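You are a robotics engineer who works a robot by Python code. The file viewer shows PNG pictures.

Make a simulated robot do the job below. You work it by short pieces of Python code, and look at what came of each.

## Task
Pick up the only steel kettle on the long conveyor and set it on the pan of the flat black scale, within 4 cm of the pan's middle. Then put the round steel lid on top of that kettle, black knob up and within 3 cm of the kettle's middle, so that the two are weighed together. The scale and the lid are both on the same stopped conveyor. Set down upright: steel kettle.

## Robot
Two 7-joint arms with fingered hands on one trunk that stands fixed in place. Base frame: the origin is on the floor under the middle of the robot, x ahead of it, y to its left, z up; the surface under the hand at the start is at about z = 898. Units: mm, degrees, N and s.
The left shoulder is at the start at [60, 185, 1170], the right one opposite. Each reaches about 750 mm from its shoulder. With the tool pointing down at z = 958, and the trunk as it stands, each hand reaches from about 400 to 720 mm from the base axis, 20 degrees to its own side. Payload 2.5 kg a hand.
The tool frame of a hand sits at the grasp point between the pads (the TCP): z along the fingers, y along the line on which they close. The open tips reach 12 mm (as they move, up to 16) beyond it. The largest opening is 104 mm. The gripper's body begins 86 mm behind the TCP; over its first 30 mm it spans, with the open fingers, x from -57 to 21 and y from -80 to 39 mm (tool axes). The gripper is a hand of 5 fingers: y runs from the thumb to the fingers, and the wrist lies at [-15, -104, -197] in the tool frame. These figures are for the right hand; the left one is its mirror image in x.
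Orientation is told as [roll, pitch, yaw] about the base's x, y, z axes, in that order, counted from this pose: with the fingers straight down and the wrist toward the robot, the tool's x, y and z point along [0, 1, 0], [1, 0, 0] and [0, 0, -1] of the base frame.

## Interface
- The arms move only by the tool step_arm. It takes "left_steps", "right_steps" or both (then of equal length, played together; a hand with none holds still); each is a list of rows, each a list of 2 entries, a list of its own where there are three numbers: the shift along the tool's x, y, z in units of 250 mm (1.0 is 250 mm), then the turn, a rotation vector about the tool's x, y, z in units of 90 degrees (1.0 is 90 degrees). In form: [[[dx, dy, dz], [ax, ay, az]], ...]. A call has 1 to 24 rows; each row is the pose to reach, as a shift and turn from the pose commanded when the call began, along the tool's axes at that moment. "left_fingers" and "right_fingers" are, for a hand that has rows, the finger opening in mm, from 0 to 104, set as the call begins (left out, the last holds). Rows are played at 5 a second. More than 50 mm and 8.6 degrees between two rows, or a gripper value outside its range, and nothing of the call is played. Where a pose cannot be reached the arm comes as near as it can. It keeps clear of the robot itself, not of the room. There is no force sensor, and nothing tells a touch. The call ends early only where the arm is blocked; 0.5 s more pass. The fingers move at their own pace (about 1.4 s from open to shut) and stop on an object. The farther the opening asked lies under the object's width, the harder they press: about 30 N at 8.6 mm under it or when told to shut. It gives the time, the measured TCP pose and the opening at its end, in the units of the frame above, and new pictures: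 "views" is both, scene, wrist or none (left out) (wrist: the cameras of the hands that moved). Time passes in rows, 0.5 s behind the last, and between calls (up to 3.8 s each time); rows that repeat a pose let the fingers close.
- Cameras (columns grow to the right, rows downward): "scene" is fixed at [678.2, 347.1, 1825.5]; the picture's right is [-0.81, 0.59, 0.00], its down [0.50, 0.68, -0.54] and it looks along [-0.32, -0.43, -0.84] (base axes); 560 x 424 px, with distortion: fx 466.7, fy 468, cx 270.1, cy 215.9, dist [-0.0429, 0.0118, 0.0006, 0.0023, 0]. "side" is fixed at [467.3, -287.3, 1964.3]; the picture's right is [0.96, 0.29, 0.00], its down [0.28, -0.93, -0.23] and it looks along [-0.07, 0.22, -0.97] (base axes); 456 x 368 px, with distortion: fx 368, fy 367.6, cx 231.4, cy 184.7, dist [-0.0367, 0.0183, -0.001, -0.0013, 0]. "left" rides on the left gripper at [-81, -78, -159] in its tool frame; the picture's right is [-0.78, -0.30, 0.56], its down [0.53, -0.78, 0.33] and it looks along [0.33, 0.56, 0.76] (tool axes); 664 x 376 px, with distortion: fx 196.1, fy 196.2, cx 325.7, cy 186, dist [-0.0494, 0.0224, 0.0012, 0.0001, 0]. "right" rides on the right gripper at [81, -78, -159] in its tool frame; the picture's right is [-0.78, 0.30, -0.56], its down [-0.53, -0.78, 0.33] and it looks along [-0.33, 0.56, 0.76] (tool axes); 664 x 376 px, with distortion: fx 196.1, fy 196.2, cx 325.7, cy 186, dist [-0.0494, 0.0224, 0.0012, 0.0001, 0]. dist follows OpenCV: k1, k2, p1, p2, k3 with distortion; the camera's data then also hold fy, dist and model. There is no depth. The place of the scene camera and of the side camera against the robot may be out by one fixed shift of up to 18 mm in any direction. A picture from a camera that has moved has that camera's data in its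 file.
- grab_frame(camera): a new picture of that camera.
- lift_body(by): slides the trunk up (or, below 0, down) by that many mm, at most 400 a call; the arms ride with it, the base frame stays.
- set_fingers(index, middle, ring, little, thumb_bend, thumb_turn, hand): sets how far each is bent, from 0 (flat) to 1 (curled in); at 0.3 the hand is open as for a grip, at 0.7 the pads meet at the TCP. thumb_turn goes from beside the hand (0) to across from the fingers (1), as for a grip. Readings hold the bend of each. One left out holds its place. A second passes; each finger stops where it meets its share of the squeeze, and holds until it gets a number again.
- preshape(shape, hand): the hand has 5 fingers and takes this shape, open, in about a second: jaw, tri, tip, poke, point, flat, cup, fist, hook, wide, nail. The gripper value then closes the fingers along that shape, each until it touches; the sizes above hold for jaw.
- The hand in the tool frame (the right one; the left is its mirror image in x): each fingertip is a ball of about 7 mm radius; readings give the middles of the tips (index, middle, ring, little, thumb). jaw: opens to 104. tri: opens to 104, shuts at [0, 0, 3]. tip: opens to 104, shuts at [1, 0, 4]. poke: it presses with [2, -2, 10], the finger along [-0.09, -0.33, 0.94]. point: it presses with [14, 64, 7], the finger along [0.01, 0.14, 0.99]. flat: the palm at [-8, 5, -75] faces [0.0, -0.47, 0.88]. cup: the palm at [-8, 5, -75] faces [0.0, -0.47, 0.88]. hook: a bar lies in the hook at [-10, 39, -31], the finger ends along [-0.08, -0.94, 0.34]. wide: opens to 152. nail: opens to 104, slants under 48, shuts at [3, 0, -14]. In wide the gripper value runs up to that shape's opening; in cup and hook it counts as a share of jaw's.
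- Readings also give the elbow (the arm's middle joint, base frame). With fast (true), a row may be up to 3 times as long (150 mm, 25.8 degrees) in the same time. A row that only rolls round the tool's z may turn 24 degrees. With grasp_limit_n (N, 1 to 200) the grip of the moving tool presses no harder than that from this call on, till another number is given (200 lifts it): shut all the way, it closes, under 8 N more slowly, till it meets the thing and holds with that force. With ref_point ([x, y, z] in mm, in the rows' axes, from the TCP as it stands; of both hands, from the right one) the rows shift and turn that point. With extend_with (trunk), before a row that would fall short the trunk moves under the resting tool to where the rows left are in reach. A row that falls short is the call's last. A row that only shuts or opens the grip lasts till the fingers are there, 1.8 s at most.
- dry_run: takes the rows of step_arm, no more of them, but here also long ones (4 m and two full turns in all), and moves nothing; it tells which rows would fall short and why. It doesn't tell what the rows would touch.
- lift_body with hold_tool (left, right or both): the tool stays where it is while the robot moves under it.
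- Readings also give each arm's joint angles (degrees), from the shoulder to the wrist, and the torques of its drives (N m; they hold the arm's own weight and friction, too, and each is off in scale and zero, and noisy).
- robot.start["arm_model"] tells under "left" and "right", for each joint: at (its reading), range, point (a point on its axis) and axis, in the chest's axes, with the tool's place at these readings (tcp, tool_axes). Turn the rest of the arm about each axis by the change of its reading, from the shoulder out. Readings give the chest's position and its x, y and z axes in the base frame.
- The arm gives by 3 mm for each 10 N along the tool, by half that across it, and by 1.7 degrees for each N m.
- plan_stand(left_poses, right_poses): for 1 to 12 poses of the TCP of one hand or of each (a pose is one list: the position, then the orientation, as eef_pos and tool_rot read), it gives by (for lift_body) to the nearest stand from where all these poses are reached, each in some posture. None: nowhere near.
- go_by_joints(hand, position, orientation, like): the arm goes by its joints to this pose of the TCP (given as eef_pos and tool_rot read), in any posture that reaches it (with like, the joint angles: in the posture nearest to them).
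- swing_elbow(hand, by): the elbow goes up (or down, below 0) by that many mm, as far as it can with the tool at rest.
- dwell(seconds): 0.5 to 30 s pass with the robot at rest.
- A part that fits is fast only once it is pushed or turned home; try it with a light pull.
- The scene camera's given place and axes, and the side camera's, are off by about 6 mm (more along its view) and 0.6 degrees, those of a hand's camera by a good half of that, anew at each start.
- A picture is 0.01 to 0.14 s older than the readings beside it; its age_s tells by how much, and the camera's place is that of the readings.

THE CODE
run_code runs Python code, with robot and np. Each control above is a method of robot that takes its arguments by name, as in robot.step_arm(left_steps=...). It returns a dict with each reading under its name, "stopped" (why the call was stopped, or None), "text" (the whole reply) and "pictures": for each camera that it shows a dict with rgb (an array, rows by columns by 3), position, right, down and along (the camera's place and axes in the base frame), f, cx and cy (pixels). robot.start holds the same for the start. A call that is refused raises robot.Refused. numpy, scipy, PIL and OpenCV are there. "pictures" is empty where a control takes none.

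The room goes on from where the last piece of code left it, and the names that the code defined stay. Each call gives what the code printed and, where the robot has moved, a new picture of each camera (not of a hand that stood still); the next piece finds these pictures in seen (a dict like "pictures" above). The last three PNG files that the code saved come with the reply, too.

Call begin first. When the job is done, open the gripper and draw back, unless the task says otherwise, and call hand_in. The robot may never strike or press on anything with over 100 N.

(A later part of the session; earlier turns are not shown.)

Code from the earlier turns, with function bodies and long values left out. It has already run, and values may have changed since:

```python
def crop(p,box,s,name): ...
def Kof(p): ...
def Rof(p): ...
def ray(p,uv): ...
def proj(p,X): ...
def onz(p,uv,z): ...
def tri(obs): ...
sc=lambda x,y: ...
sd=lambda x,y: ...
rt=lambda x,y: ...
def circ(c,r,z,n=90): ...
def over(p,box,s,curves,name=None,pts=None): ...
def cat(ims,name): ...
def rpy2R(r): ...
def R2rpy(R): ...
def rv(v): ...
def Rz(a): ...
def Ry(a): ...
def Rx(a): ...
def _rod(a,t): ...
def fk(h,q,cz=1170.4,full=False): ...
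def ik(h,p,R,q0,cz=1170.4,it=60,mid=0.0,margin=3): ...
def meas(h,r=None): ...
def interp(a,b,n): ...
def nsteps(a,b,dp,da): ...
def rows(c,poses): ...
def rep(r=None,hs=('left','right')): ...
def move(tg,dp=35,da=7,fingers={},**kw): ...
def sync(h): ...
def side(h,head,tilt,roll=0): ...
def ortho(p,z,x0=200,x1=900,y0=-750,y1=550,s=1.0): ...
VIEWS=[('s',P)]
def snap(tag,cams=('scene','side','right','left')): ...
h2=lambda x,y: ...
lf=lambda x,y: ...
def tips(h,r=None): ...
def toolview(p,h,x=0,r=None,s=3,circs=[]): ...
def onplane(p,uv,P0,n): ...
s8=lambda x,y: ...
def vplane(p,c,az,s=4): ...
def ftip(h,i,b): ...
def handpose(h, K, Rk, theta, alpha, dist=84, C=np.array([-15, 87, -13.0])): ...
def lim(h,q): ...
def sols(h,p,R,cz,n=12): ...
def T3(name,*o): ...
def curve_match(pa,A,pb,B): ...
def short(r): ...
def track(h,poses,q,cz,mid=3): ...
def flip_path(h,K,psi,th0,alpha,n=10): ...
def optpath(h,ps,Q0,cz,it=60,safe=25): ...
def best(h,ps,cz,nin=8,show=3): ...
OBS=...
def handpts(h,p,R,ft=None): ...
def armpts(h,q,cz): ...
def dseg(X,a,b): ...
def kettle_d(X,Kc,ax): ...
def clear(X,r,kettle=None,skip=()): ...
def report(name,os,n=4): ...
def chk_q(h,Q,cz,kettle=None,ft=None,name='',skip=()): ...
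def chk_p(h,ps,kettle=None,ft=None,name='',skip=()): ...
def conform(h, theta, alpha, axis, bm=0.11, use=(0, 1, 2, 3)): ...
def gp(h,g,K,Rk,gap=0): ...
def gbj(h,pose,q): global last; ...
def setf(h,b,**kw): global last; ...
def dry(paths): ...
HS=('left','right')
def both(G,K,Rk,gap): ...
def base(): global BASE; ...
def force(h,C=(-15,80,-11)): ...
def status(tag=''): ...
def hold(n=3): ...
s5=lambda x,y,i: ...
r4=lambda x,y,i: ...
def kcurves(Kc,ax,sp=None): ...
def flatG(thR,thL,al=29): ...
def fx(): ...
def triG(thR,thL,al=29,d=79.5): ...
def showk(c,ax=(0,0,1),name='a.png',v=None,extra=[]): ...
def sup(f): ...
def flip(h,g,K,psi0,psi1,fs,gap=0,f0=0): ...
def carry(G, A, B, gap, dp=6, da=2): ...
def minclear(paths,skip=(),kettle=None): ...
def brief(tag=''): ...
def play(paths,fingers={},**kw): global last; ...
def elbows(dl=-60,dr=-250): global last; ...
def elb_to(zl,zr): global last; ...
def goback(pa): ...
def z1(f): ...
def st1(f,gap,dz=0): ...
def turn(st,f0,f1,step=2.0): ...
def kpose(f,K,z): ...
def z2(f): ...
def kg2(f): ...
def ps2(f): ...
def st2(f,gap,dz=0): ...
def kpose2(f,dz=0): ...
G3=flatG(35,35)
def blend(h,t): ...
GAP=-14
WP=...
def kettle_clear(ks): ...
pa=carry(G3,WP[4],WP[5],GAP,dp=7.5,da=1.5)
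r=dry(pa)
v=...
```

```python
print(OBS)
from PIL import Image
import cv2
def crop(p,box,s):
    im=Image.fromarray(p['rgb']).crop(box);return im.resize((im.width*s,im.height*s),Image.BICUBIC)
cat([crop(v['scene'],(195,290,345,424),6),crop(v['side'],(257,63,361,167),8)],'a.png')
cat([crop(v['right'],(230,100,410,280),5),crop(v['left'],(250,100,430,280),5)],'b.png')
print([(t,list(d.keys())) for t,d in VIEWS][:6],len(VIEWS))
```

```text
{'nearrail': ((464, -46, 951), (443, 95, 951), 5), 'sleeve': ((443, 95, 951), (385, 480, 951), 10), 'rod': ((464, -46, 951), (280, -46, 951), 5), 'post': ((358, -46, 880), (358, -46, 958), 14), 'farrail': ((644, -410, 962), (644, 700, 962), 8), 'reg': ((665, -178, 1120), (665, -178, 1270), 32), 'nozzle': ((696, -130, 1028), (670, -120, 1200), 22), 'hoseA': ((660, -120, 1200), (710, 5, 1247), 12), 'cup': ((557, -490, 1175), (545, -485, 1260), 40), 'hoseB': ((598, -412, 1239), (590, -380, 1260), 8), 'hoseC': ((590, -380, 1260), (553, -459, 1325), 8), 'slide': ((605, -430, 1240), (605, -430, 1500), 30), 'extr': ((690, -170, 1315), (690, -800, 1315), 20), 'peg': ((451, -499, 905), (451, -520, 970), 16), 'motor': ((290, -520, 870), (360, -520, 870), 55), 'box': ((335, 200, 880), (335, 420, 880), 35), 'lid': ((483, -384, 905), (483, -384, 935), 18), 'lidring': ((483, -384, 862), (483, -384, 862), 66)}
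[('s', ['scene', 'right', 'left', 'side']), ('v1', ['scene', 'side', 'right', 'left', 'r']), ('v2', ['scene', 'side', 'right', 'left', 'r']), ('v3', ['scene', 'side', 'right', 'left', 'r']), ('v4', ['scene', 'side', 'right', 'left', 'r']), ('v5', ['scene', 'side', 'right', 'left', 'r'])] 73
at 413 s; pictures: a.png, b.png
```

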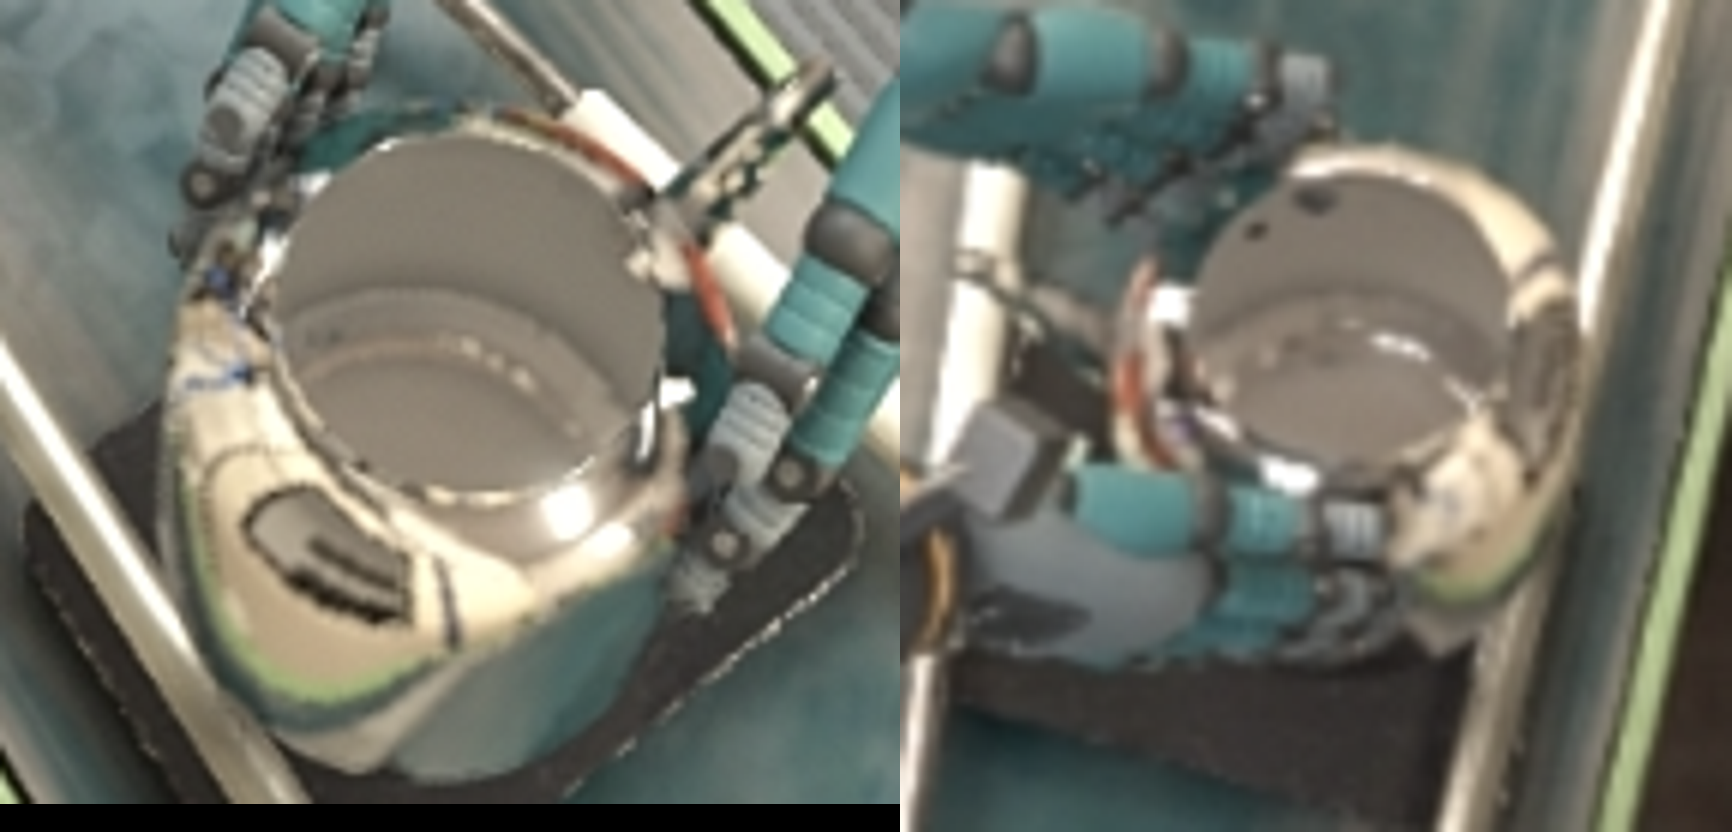

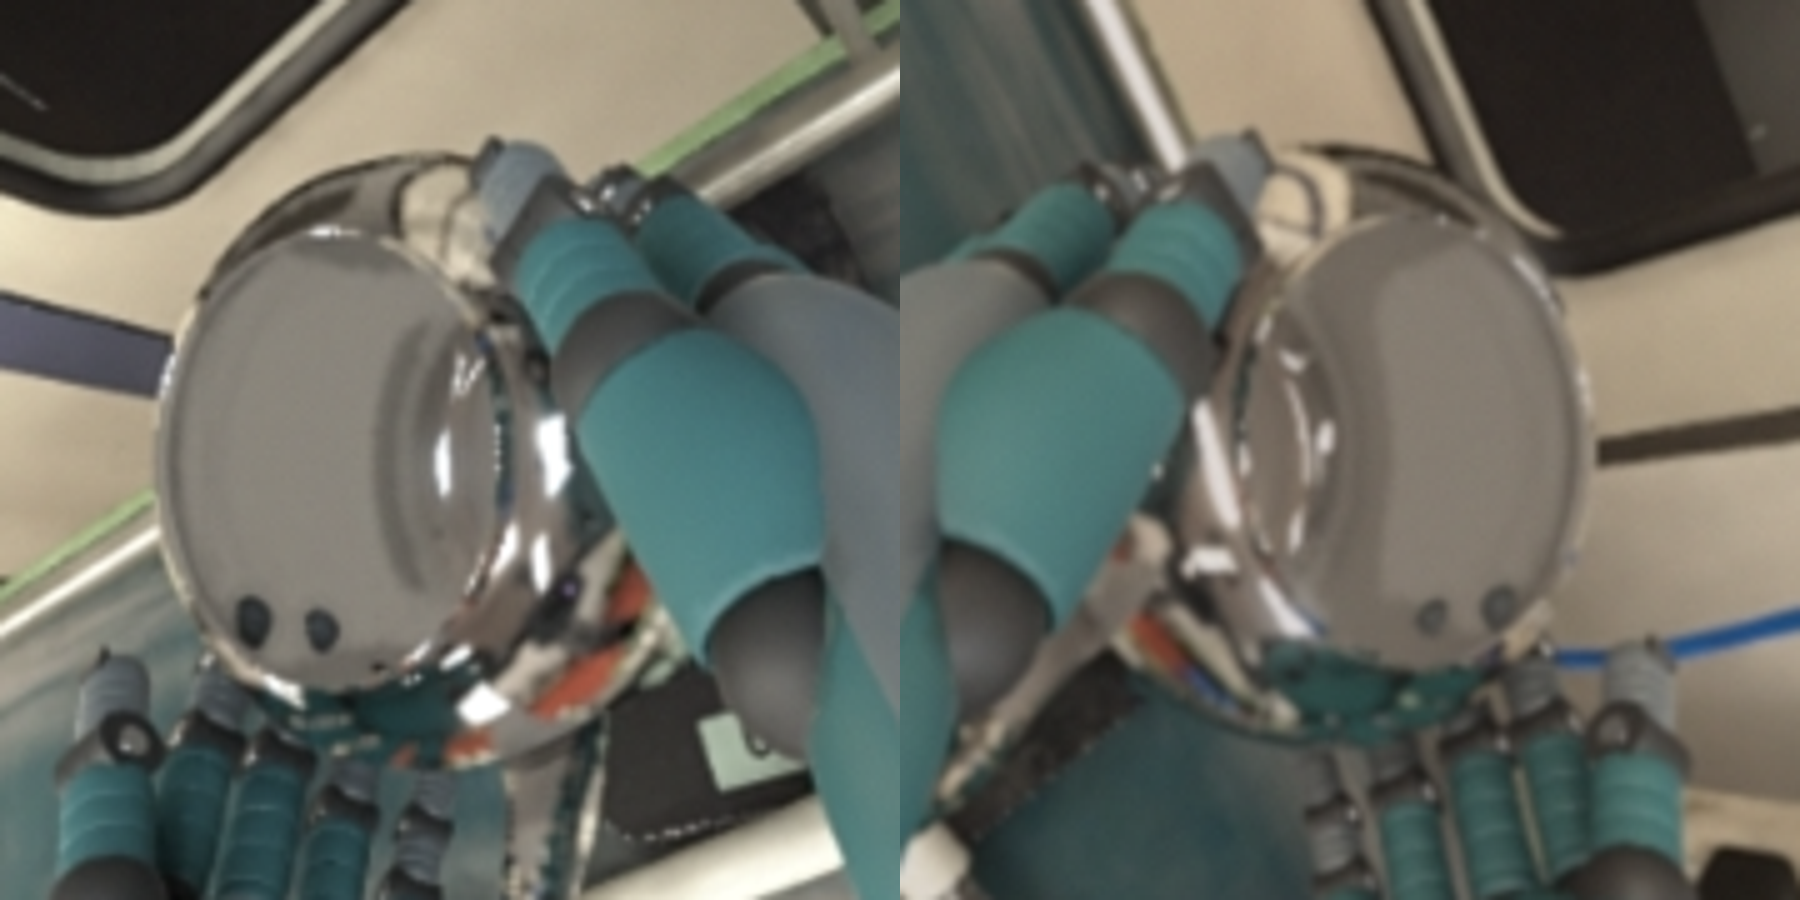

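```python
from scipy.optimize import least_squares
sc=lambda L:np.array([[195+x/6-.5,290+y/6-.5] for x,y in L])
sd=lambda L:np.array([[257+(x-900)/8-.5,63+y/8-.5] for x,y in L])
rimS=sc([(275,300),(300,215),(370,150),(460,132),(560,165),(640,235),(665,330),(645,410),(585,465),(490,492),(400,478),(320,420),(282,360)])
rimD=sd([(1192,320),(1215,240),(1280,185),(1360,175),(1440,205),(1500,270),(1510,350),(1480,415),(1420,455),(1340,462),(1260,440),(1205,385)])
def fitcirc(obs,x0):
    def res(x):
        o=[]
        for p,U in obs:
            for u in U:
                P=np.array(onz(p,u,x[2])).ravel();o.append(np.hypot(P[0]-x[0],P[1]-x[1])-x[3])
        return o
    s=least_squares(res,x0);return s.x,np.array(s.fun)
x,f=fitcirc([(v['scene'],rimS),(v['side'],rimD)],[550,168,1125,48]);print(x.round(1),f.round(1))
silS=sc([(165,400),(160,500),(175,600),(215,690),(270,745),(350,772),(430,782),(520,768),(600,715),(650,650),(680,580),(400,100),(560,122),(710,270),(185,300)])
silD=sd([(1340,148),(1400,148),(1480,175),(1550,235),(1585,320),(1585,400),(1572,490),(1540,570),(1500,620),(1440,655),(1105,380),(1115,320),(1145,258),(1120,450)])
zs=np.arange(x[2]-160,x[2]+1,10)
print('dz',(zs-x[2]).round(0))
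for nm,p,U in (('sc',v['scene'],silS),('sd',v['side'],silD)):
    for u in U:
        print(nm,np.array([np.hypot(*(np.array(onz(p,u,z)).ravel()[:2]-x[:2])) for z in zs]).round(0).astype(int))
```

```text
[ 544.1  169.2 1120.4   49.3] [ 0.5  0.9  0.1 -2.2 -4.3 -1.   0.9  1.9 -0.3 -2.6 -2.9 -2.1  0.1  0.5
  0.1  1.   0.9  0.6  1.8  1.2  1.1  0.3 -0.7  1.7  2.5]
dz [-160. -150. -140. -130. -120. -110. -100.  -90.  -80.  -70.  -60.  -50.
  -40.  -30.  -20.  -10.    0.]
sc [96 94 92 91 90 88 87 86 85 84 83 82 82 81 81 80 80]
sc [94 93 92 91 91 91 90 90 90 89 89 89 90 90 90 90 91]
sc [ 95  95  95  95  95  96  96  96  97  97  98  98  99 100 100 101 102]
sc [ 98  98  99 100 100 101 102 103 104 104 105 106 107 108 109 110 111]
sc [ 98  99 100 101 102 103 104 105 106 107 108 110 111 112 113 114 116]
sc [ 93  94  95  97  98  99 101 102 104 105 106 108 109 111 112 114 115]
sc [ 89  91  92  94  96  97  99 100 102 103 105 106 108 109 111 112 114]
sc [ 86  88  89  91  92  94  95  97  99 100 102 103 105 106 108 109 111]
sc [ 80  82  83  84  86  87  88  90  91  93  94  96  97  99 100 102 103]
sc [75 76 77 78 79 80 81 82 83 85 86 87 89 90 91 93 94]
sc [71 72 72 72 73 74 74 75 76 77 78 79 80 81 82 83 85]
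sc [121 117 113 109 105 102  98  94  90  86  82  78  74  70  67  63  59]
sc [116 112 108 104 101  97  93  89  85  82  78  74  70  67  63  59  55]
sc [99 96 94 91 88 86 83 81 78 76 74 72 70 68 66 64 63]
sc [103 101  98  96  94  91  89  87  85  83  81  80  78  77  75  74  73]
sd [154 148 142 136 130 124 118 112 106 100  94  88  82  77  71  65  59]
sd [162 155 149 143 137 131 124 118 112 106 100  93  87  81  75  69  62]
sd [166 159 153 147 141 135 128 122 116 110 104  97  91  85  79  73  67]
sd [162 156 150 144 138 133 127 121 115 109 104  98  92  87  82  76  71]
sd [149 144 138 133 128 123 118 113 108 103  98  94  89  85  81  77  74]
sd [132 128 123 119 114 110 106 102  98  95  91  88  85  83  80  78  77]
sd [117 114 110 107 104 101  99  96  94  92  90  89  88  87  87  87  87]
sd [105 103 101  99  97  96  95  94  94  94  94  94  95  96  97  98  99]
sd [ 95  95  94  93  93  93  93  94  95  95  97  98 100 101 103 105 108]
sd [ 83  84  84  85  86  88  89  91  93  95  97  99 102 105 107 110 113]
sd [76 74 72 71 69 68 68 68 68 68 69 70 72 74 76 78 81]
sd [92 89 86 83 81 78 76 74 73 72 71 70 70 71 71 73 74]
sd [110 106 101  97  94  90  86  83  80  77  75  72  70  69  68  67  67]
sd [56 55 55 55 56 57 59 60 62 65 67 70 73 76 79 83 86]
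at 413 s; pictures: none, as the robot has not moved
```

```python
rc=lambda L:np.array([[230+x/5-.5,100+y/5-.5] for x,y in L])
lc=lambda L:np.array([[250+(x-900)/5-.5,100+y/5-.5] for x,y in L])
rimR=rc([(165,440),(182,345),(232,270),(320,236),(400,250),(465,312),(494,400),(497,500),(474,587),(425,652),(350,686),(282,680),(215,632),(177,545)])
rimL=lc([(1585,440),(1568,335),(1520,260),(1440,222),(1350,238),(1285,300),(1252,390),(1250,490),(1275,570),(1325,630),(1400,665),(1480,662),(1545,600),(1578,520)])
def axv(a,b):
    n=np.array([np.tan(np.radians(a)),np.tan(np.radians(b)),1.]);return n/np.linalg.norm(n)
def raydir(p,u):
    P=np.array(onz(p,u,900)).ravel();d=P-np.array(p['position']);
    d=d/np.linalg.norm(d)
    return d if d@np.array(p['along'])>0 else -d
def fit3(obs,x0):
    D=[(np.array(p['position'])+off,np.array([raydir(p,u) for u in U])) for p,U,off in obs]
    def res(x):
        n=axv(x[3],x[4]);o=[]
        for o0,d in D:
            t=((x[:3]-o0)@n)/(d@n);P=o0+t[:,None]*d;o+=list(np.linalg.norm(P-x[:3],axis=1)-x[5])
        return o
    s=least_squares(res,x0);return s.x,np.array(s.fun)
OF=np.array([-1.5,4,0]);Z=np.zeros(3)
for obs in ([(v['right'],rimR,Z),(v['left'],rimL,Z)],[(v['scene'],rimS,OF),(v['side'],rimD,OF)],[(v['right'],rimR,Z),(v['left'],rimL,Z),(v['scene'],rimS,OF),(v['side'],rimD,OF)]):
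    x,f=fit3(obs,[545,172,1122,0,0,49]);print(x.round(1),np.abs(f).max().round(1),f.std().round(2))
n=axv(x[3],x[4])
for nm,p,U in (('sc',v['scene'],silS),('sd',v['side'],silD)):
    for u in U:
        d=raydir(p,u);o0=np.array(p['position'])+OF
        hs=np.arange(-160,1,10);t=((x[:3]+hs[:,None]*n-o0)@n)/(d@n);P=o0+t[:,None]*d
        print(nm,np.linalg.norm(P-(x[:3]+hs[:,None]*n),axis=1).round(0).astype(int))
```

```text
[ 541.5  172.9 1119.4   -7.9   -4.8   48.2] 3.9 1.38
[ 542.4  173.2 1120.5   -7.6   -2.7   49.5] 2.2 1.03
[ 542.2  173.2 1119.2   -6.4   -4.    49.1] 3.6 1.38
sc [95 92 90 88 87 85 84 82 81 81 80 80 79 79 80 80 81]
sc [86 85 84 84 83 83 83 83 84 84 85 86 87 88 89 90 92]
sc [ 82  82  83  84  85  86  87  88  89  91  93  94  96  98 100 102 104]
sc [ 81  83  84  86  88  90  92  94  96  98 100 102 105 107 109 112 114]
sc [ 79  82  84  86  89  91  93  96  98 101 103 106 108 111 114 116 119]
sc [ 74  77  80  82  85  88  91  93  96  99 102 104 107 110 113 116 118]
sc [ 72  75  77  80  83  86  89  92  94  97 100 103 106 109 111 114 117]
sc [ 71  74  76  79  81  84  87  89  92  95  97 100 103 106 108 111 114]
sc [ 70  71  73  75  77  79  81  83  86  88  90  93  95  98 100 103 105]
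sc [70 70 71 72 73 74 76 77 79 81 83 85 87 89 91 93 96]
sc [72 72 71 71 71 71 72 72 73 74 75 77 78 80 81 83 85]
sc [146 141 136 130 125 120 114 109 104  98  93  88  83  77  72  67  62]
sc [144 139 134 128 123 118 112 107 101  96  91  85  80  75  69  64  59]
sc [123 118 114 110 105 101  97  93  89  85  82  78  75  72  69  66  63]
sc [110 106 103 100  97  94  91  88  86  83  81  79  77  76  75  74  73]
sd [141 136 131 126 120 115 110 105 100  95  89  84  79  74  69  64  59]
sd [144 139 134 128 123 118 113 108 102  97  92  87  82  76  71  66  61]
sd [143 138 133 128 123 118 113 108 103  98  93  88  83  78  73  68  64]
sd [136 132 127 122 118 113 109 104 100  96  91  87  83  79  75  72  68]
sd [122 118 114 111 107 103 100  96  93  90  87  84  81  79  76  74  72]
sd [107 104 101  98  95  92  90  88  86  84  82  81  79  78  78  77  77]
sd [94 92 91 89 88 87 86 85 85 84 84 84 85 85 86 87 88]
sd [ 86  86  86  86  86  86  87  87  88  89  90  92  93  95  96  98 100]
sd [ 81  82  83  84  85  86  88  89  91  93  95  97  99 101 103 106 108]
sd [ 74  76  78  80  82  84  87  89  92  94  97  99 102 104 107 110 113]
sd [89 87 85 83 81 80 79 78 77 76 76 75 75 76 76 77 78]
sd [102  99  96  93  90  88  85  83  81  79  77  76  75  74  73  73  73]
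sd [115 111 107 103  99  96  93  89  86  83  80  77  75  72  70  69  67]
sd [72 71 71 70 70 70 70 70 71 72 73 74 75 77 78 80 82]
at 413 s; pictures: none, as the robot has not moved
```

```python
print([(i,t,d['r']['time_s']) for i,(t,d) in enumerate(VIEWS) if i>62])
ims=[crop(VIEWS[i][1]['right'],(240,110,400,320),3) for i in (68,69,70,72)]
cat(ims,'a.png')
ims=[crop(VIEWS[i][1]['left'],(250,110,410,320),3) for i in (68,69,70,72)]
cat(ims,'b.png')
```

```text
[(63, 'k', 356.4), (64, 'k', 358.3), (65, 'k', 362.0), (66, 'k', 374.3), (67, 'k', 386.5), (68, 'k', 394.8), (69, 'k', 399.5), (70, 'k', 402.2), (71, 'k', 407.3), (72, 'k', 412.5)]
at 413 s; pictures: a.png, b.png
```

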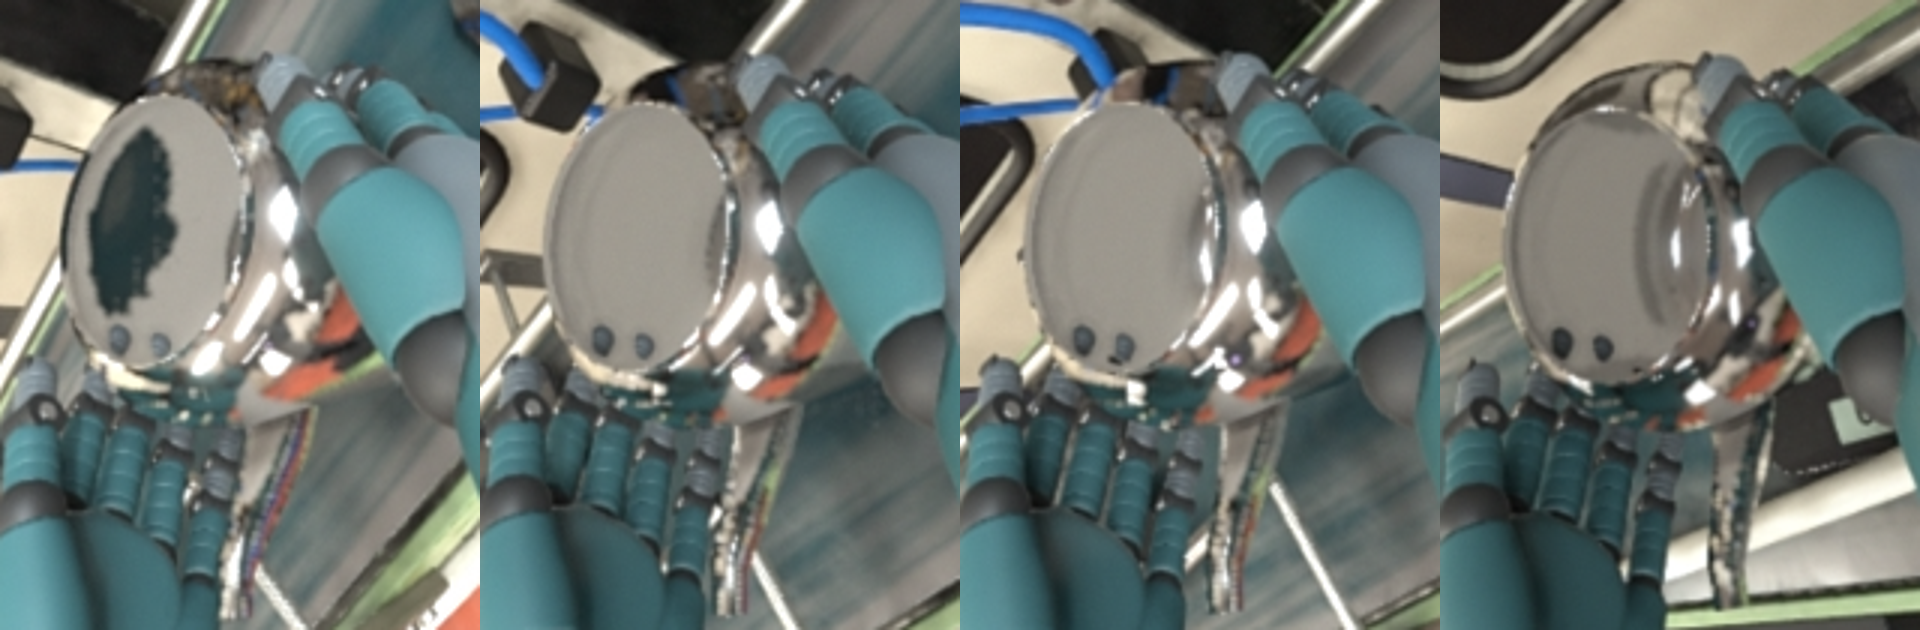

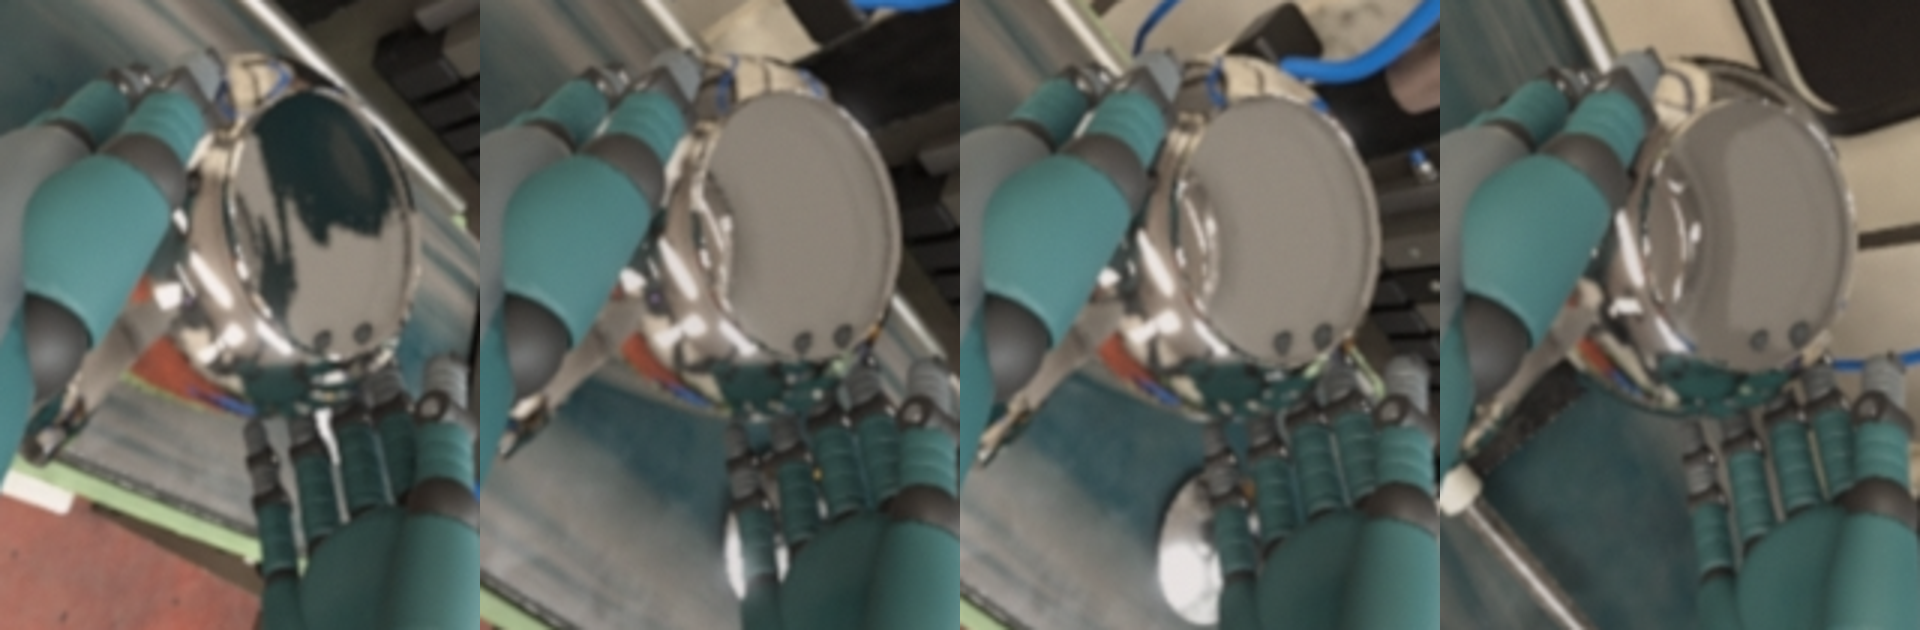

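```python
print(Rz(20).round(2),Ry(8).round(2))
WA=(np.array([543.,166,1050]),Rz(20)@Ry(8.5)@Rx(-1))
WB=(np.array([543.,166,1008]),WA[1])
pa=carry(G3,WP[5],WA,GAP,dp=4,da=1.2);pb=carry(G3,WA,WB,GAP,dp=6)
r=dry({h:pa[h]+pb[h] for h in HS})
try: print(minclear({h:pa[h]+pb[h] for h in HS},kettle=None))
except Exception as e: print(e)
```

```text
[[ 0.94 -0.34  0.  ]
 [ 0.34  0.94  0.  ]
 [ 0.    0.    1.  ]] [[ 0.99  0.    0.14]
 [ 0.    1.    0.  ]
 [-0.14  0.    0.99]]
every row is in reach
left fingertips at the last pose, as now bent (base frame): [[532.0, 232.0, 1026.0], [525.0, 229.0, 1001.0], [504.0, 221.0, 992.0], [473.0, 211.0, 993.0], [519.0, 228.0, 1078.0]]
right fingertips at the last pose, as now bent (base frame): [[577.0, 110.0, 1028.0], [570.0, 106.0, 1005.0], [549.0, 99.0, 994.0], [518.0, 86.0, 996.0], [564.0, 105.0, 1080.0]]
left [('sleeve', 45), ('scale', 64), ('belt', 85), ('farrail', 110)]
right [('scale', 66), ('farrail', 69), ('sleeve', 71), ('nearrail', 73)]
45.387375629662245
at 413 s; pictures: scene, side
```

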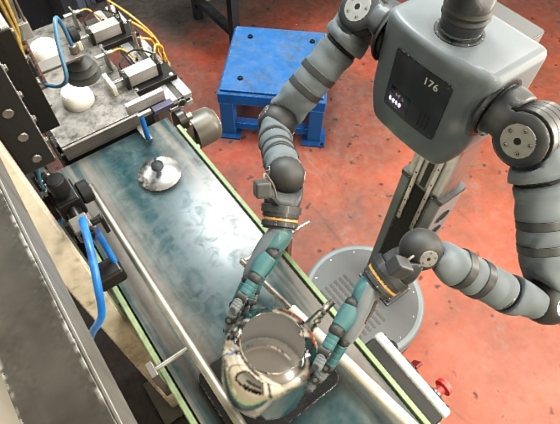

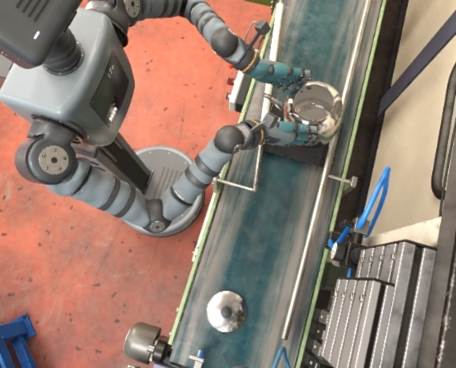

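```python
ok=play(pa);brief('lev');status()
v=snap('lev')
cat([crop(v['scene'],(195,290,345,424),6),crop(v['side'],(257,63,361,167),8)],'a.png')
cat([crop(v['right'],(230,100,410,280),5),crop(v['left'],(250,100,430,280),5)],'b.png')
```

```text
lev l e=[-1.7 10.5 -3.5] q=[ 22.  46. -22. 129.  31. -78. 145.] m=15 r e=[ 4.6 -6.3 -1.2] q=[ 48.   6. -47.  96.  35. -73. 119.] m=29 414.9 1283.1
 | l e=[-1.7 10.5 -3.5] a=[1.1 1.1 1.5] F=[-4.3 -1.8  7.1] fd=[-1.6 -0.8 -0.9  0. ] | r e=[ 4.6 -6.3 -1.2] a=[-1.5 -0.1 -2.2] F=[ 7.2 21.5  5.9] fd=[-0.5  1.5 -0.9  0. ]
at 415 s; pictures: scene, right, left, side, a.png, b.png
```

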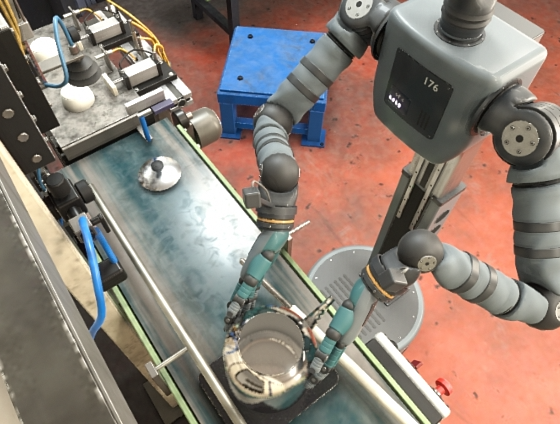

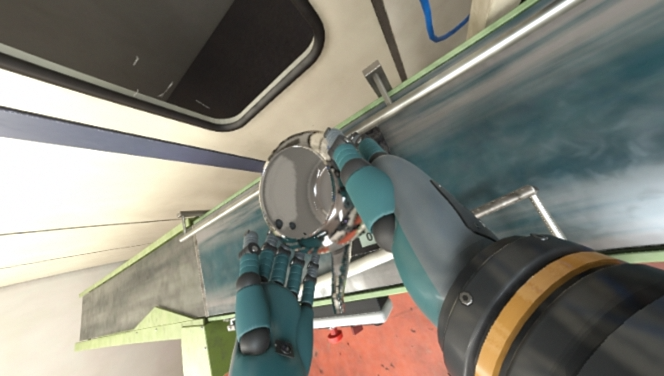

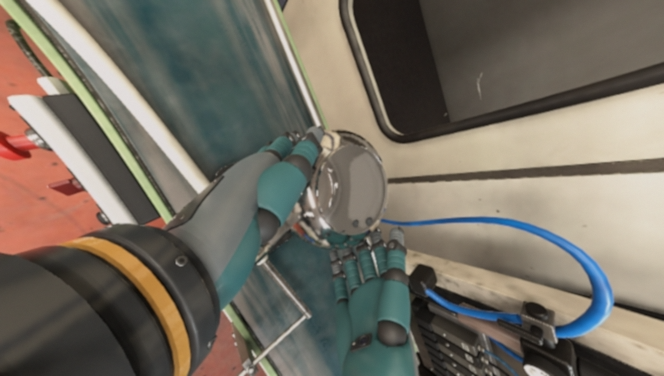

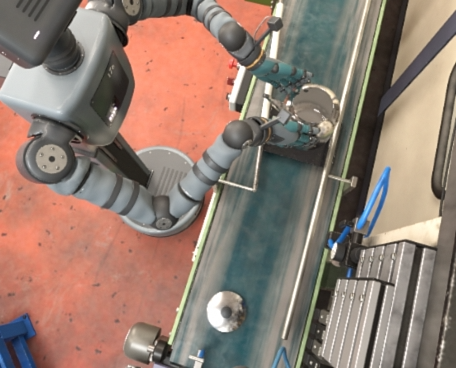

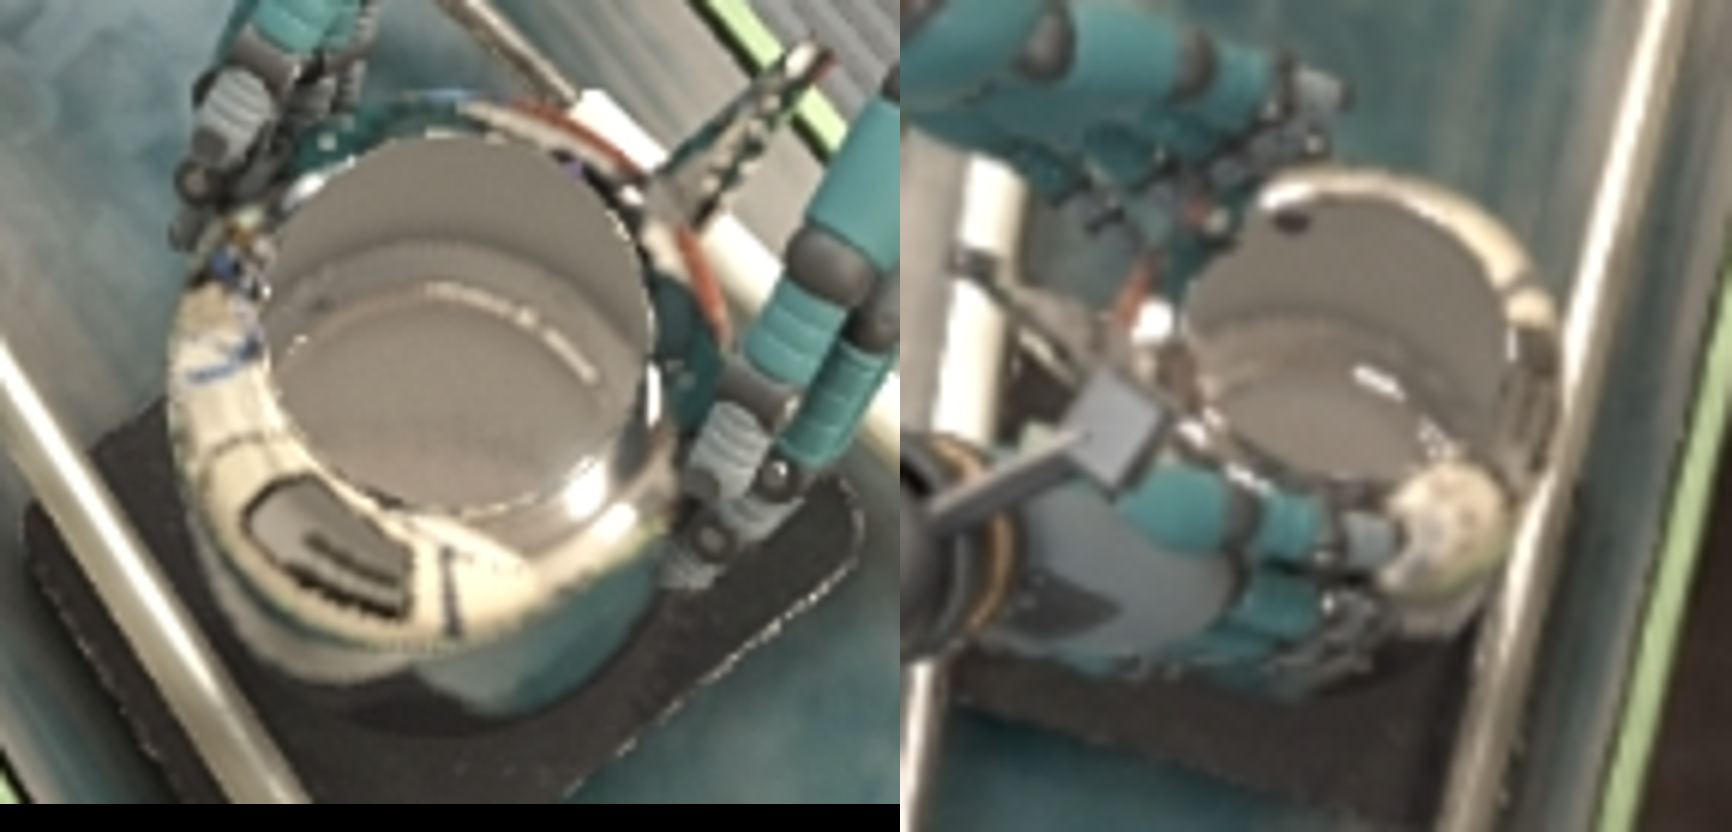

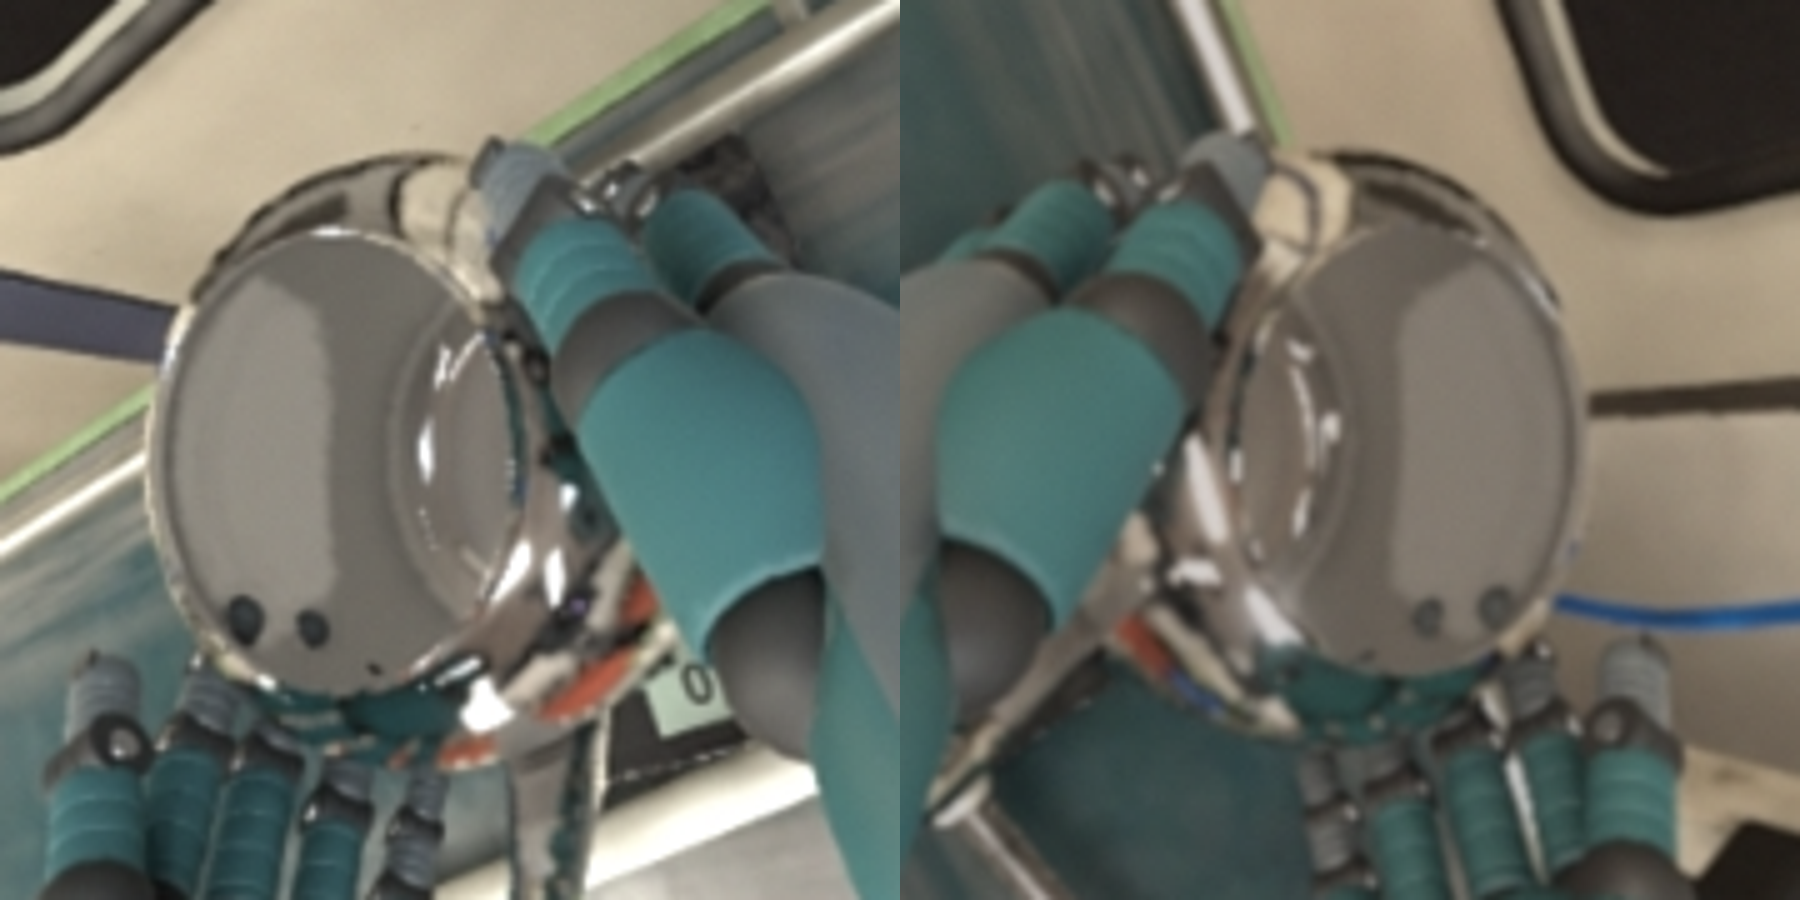

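```python
rimS=sc([(265,300),(290,215),(365,152),(450,135),(550,162),(625,235),(650,330),(635,415),(575,480),(480,510),(390,497),(315,445),(272,370)])
rimD=sd([(1187,325),(1215,255),(1275,208),(1360,197),(1440,225),(1495,285),(1510,360),(1485,430),(1340,482),(1265,455),(1205,395)])
rimR=rc([(162,440),(178,345),(232,272),(325,236),(405,250),(470,315),(503,400),(508,500),(484,590),(432,660),(352,694),(280,686),(210,636),(172,545)])
rimL=lc([(1578,440),(1562,340),(1515,265),(1440,228),(1350,242),(1282,303),(1245,390),(1241,490),(1265,572),(1318,635),(1400,674),(1478,668),(1540,605),(1572,525)])
silS=sc([(165,400),(180,500),(205,580),(250,655),(320,682),(490,716),(560,700),(620,650),(660,570),(420,92),(560,112),(710,270),(180,300)])
silD=sd([(1330,170),(1400,175),(1480,210),(1540,280),(1562,380),(1548,460),(1510,540),(1480,600),(1440,640),(1115,320),(1145,258)])
for obs in ([(v['right'],rimR,Z),(v['left'],rimL,Z)],[(v['scene'],rimS,OF),(v['side'],rimD,OF)],[(v['right'],rimR,Z),(v['left'],rimL,Z),(v['scene'],rimS,OF),(v['side'],rimD,OF)]):
    x,f=fit3(obs,[545,172,1122,0,0,49]);print(x.round(1),np.abs(f).max().round(1),f.std().round(2))
n=axv(x[3],x[4])
for nm,p,U in (('sc',v['scene'],silS),('sd',v['side'],silD)):
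    for u in U:
        d=raydir(p,u);o0=np.array(p['position'])+OF
        hs=np.arange(-160,1,10);t=((x[:3]+hs[:,None]*n-o0)@n)/(d@n);P=o0+t[:,None]*d
        print(nm,np.linalg.norm(P-(x[:3]+hs[:,None]*n),axis=1).round(0).astype(int))
```

```text
[ 543.9  171.  1111.7   -0.3   -1.8   48.5] 3.6 1.45
[ 544.6  171.5 1112.3   -4.4    1.4   50.2] 1.7 0.71
[ 544.7  171.4 1111.2    0.8   -1.    49.5] 3.6 1.46
sc [98 96 95 93 91 89 88 86 85 84 83 82 81 80 79 78 78]
sc [89 88 87 86 86 85 84 84 83 83 83 83 83 83 83 83 84]
sc [85 85 85 85 85 85 85 85 86 86 87 87 88 88 89 90 91]
sc [83 84 84 85 86 86 87 88 89 90 91 92 93 94 95 97 98]
sc [74 75 76 77 79 80 81 83 84 85 87 88 90 91 93 94 96]
sc [69 71 72 74 76 78 80 81 83 85 87 89 91 92 94 96 98]
sc [69 71 73 74 76 78 80 81 83 85 87 88 90 92 94 95 97]
sc [67 68 70 71 72 74 75 77 78 80 81 83 85 86 88 90 91]
sc [63 64 65 65 66 67 68 69 70 71 72 74 75 76 78 79 81]
sc [128 124 120 116 111 107 103  99  95  91  87  83  79  75  71  67  63]
sc [123 119 115 112 108 104 100  96  92  88  85  81  77  73  70  66  62]
sc [101  99  96  93  91  88  86  84  81  79  77  75  73  71  70  68  67]
sc [108 105 103 100  98  95  93  90  88  86  83  81  79  77  76  74  73]
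sd [147 142 136 130 124 119 113 108 102  96  91  85  80  74  69  64  58]
sd [154 148 142 136 131 125 119 113 107 101  95  89  83  78  72  66  60]
sd [157 151 145 139 133 127 121 116 110 104  98  92  86  80  75  69  63]
sd [150 144 139 133 128 122 117 111 106 101  95  90  85  80  75  70  65]
sd [132 127 123 118 113 109 104 100  96  91  87  84  80  77  73  71  68]
sd [114 111 107 103  99  96  92  89  86  84  81  79  77  76  74  73  73]
sd [96 93 90 88 86 84 82 81 80 79 79 78 79 79 80 81 82]
sd [88 86 85 84 84 83 83 83 83 84 85 86 87 88 90 92 94]
sd [ 81  80  80  81  81  82  83  84  85  87  89  91  93  95  97 100 102]
sd [94 91 88 85 83 80 78 76 75 74 73 72 72 72 72 73 74]
sd [112 108 104 100  96  93  89  86  83  80  78  76  74  72  71  70  69]
at 415 s; pictures: none, as the robot has not moved
```

```python
for z in (970,1000,1040,1070):
    print(z,[np.array(onz(v['scene'],u,z)).ravel()[:2].round(0).tolist() for u in silS[:6]])
railS=sc([(20,355),(100,497),(185,635),(300,790)])
print([np.array(onz(v['scene'],u,962)).ravel()[:2].round(0).tolist() for u in railS])
railS2=sc([(0,380),(70,510),(160,650),(255,795)])
print([np.array(onz(v['scene'],u,962)).ravel()[:2].round(0).tolist() for u in railS2])
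railD=sd([(1645,10),(1590,210),(1490,590),(1445,790)])
print([np.array(onz(v['side'],u,962)).ravel()[:2].round(0).tolist() for u in railD])
railD=sd([(1685,10),(1630,210),(1535,590),(1490,790)])
print([np.array(onz(v['side'],u,962)).ravel()[:2].round(0).tolist() for u in railD])
o1=ortho(VIEWS[0][1]['scene'],920,400,720,30,310,2.5);o2=ortho(VIEWS[0][1]['side'],920,400,720,30,310,2.5)
cat([o1,o2],'a.png')
```

```text
970 [[608.0, 100.0], [620.0, 128.0], [627.0, 152.0], [628.0, 177.0], [616.0, 195.0], [582.0, 231.0]]
1000 [[610.0, 109.0], [622.0, 136.0], [629.0, 158.0], [630.0, 183.0], [618.0, 200.0], [585.0, 236.0]]
1040 [[614.0, 120.0], [625.0, 146.0], [631.0, 168.0], [632.0, 191.0], [621.0, 208.0], [589.0, 241.0]]
1070 [[616.0, 129.0], [627.0, 153.0], [633.0, 174.0], [634.0, 197.0], [623.0, 213.0], [593.0, 245.0]]
[[636.0, 60.0], [639.0, 111.0], [640.0, 159.0], [637.0, 215.0]]
[[645.0, 63.0], [649.0, 109.0], [649.0, 159.0], [648.0, 208.0]]
[[637.0, 414.0], [635.0, 325.0], [632.0, 165.0], [634.0, 86.0]]
[[652.0, 418.0], [649.0, 329.0], [648.0, 170.0], [649.0, 91.0]]
at 415 s; pictures: a.png
```

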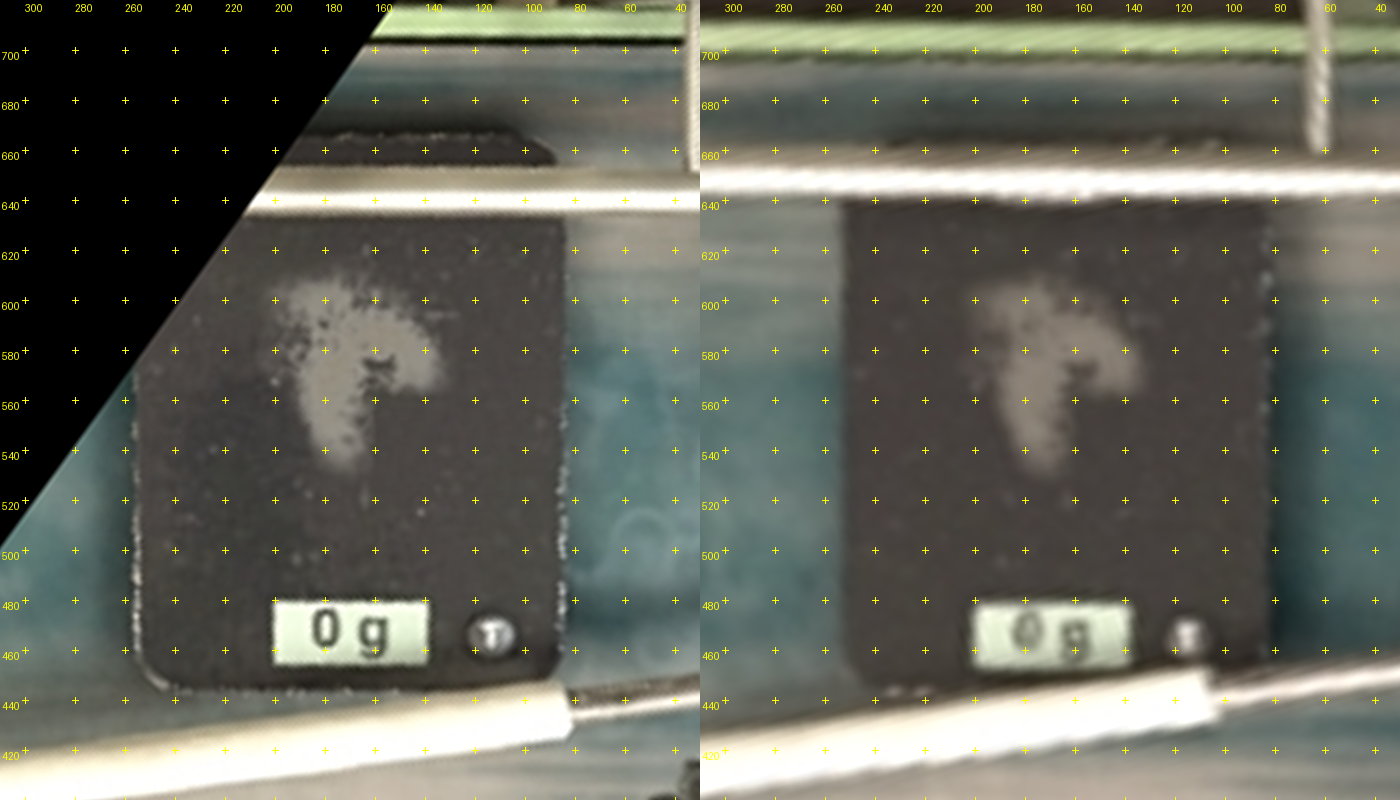

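```python
WB=(np.array([543.,169,1023]),WA[1])
pb=carry(G3,WA,WB,GAP,dp=3.5)
ok=play(pb);brief('low');base();status()
v=snap('low')
cat([crop(v['scene'],(195,290,345,424),6),crop(v['side'],(257,63,361,167),8)],'a.png')
```

```text
low l e=[-0.4 10.4 -4.1] q=[ 18.  46. -22. 127.  28. -73. 144.] m=17 r e=[ 4.1 -5.3 -2.3] q=[ 46.   6. -49.  94.  33. -68. 119.] m=30 417.2 1282.4
 | l e=[-0.4 10.4 -4.1] a=[1.2 1.1 1.5] F=[0. 0. 0.] fd=[0. 0. 0. 0.] | r e=[ 4.1 -5.3 -2.3] a=[-1.7 -0.3 -1.7] F=[0. 0. 0.] fd=[0. 0. 0. 0.]
at 417 s; pictures: scene, right, left, side, a.png
```

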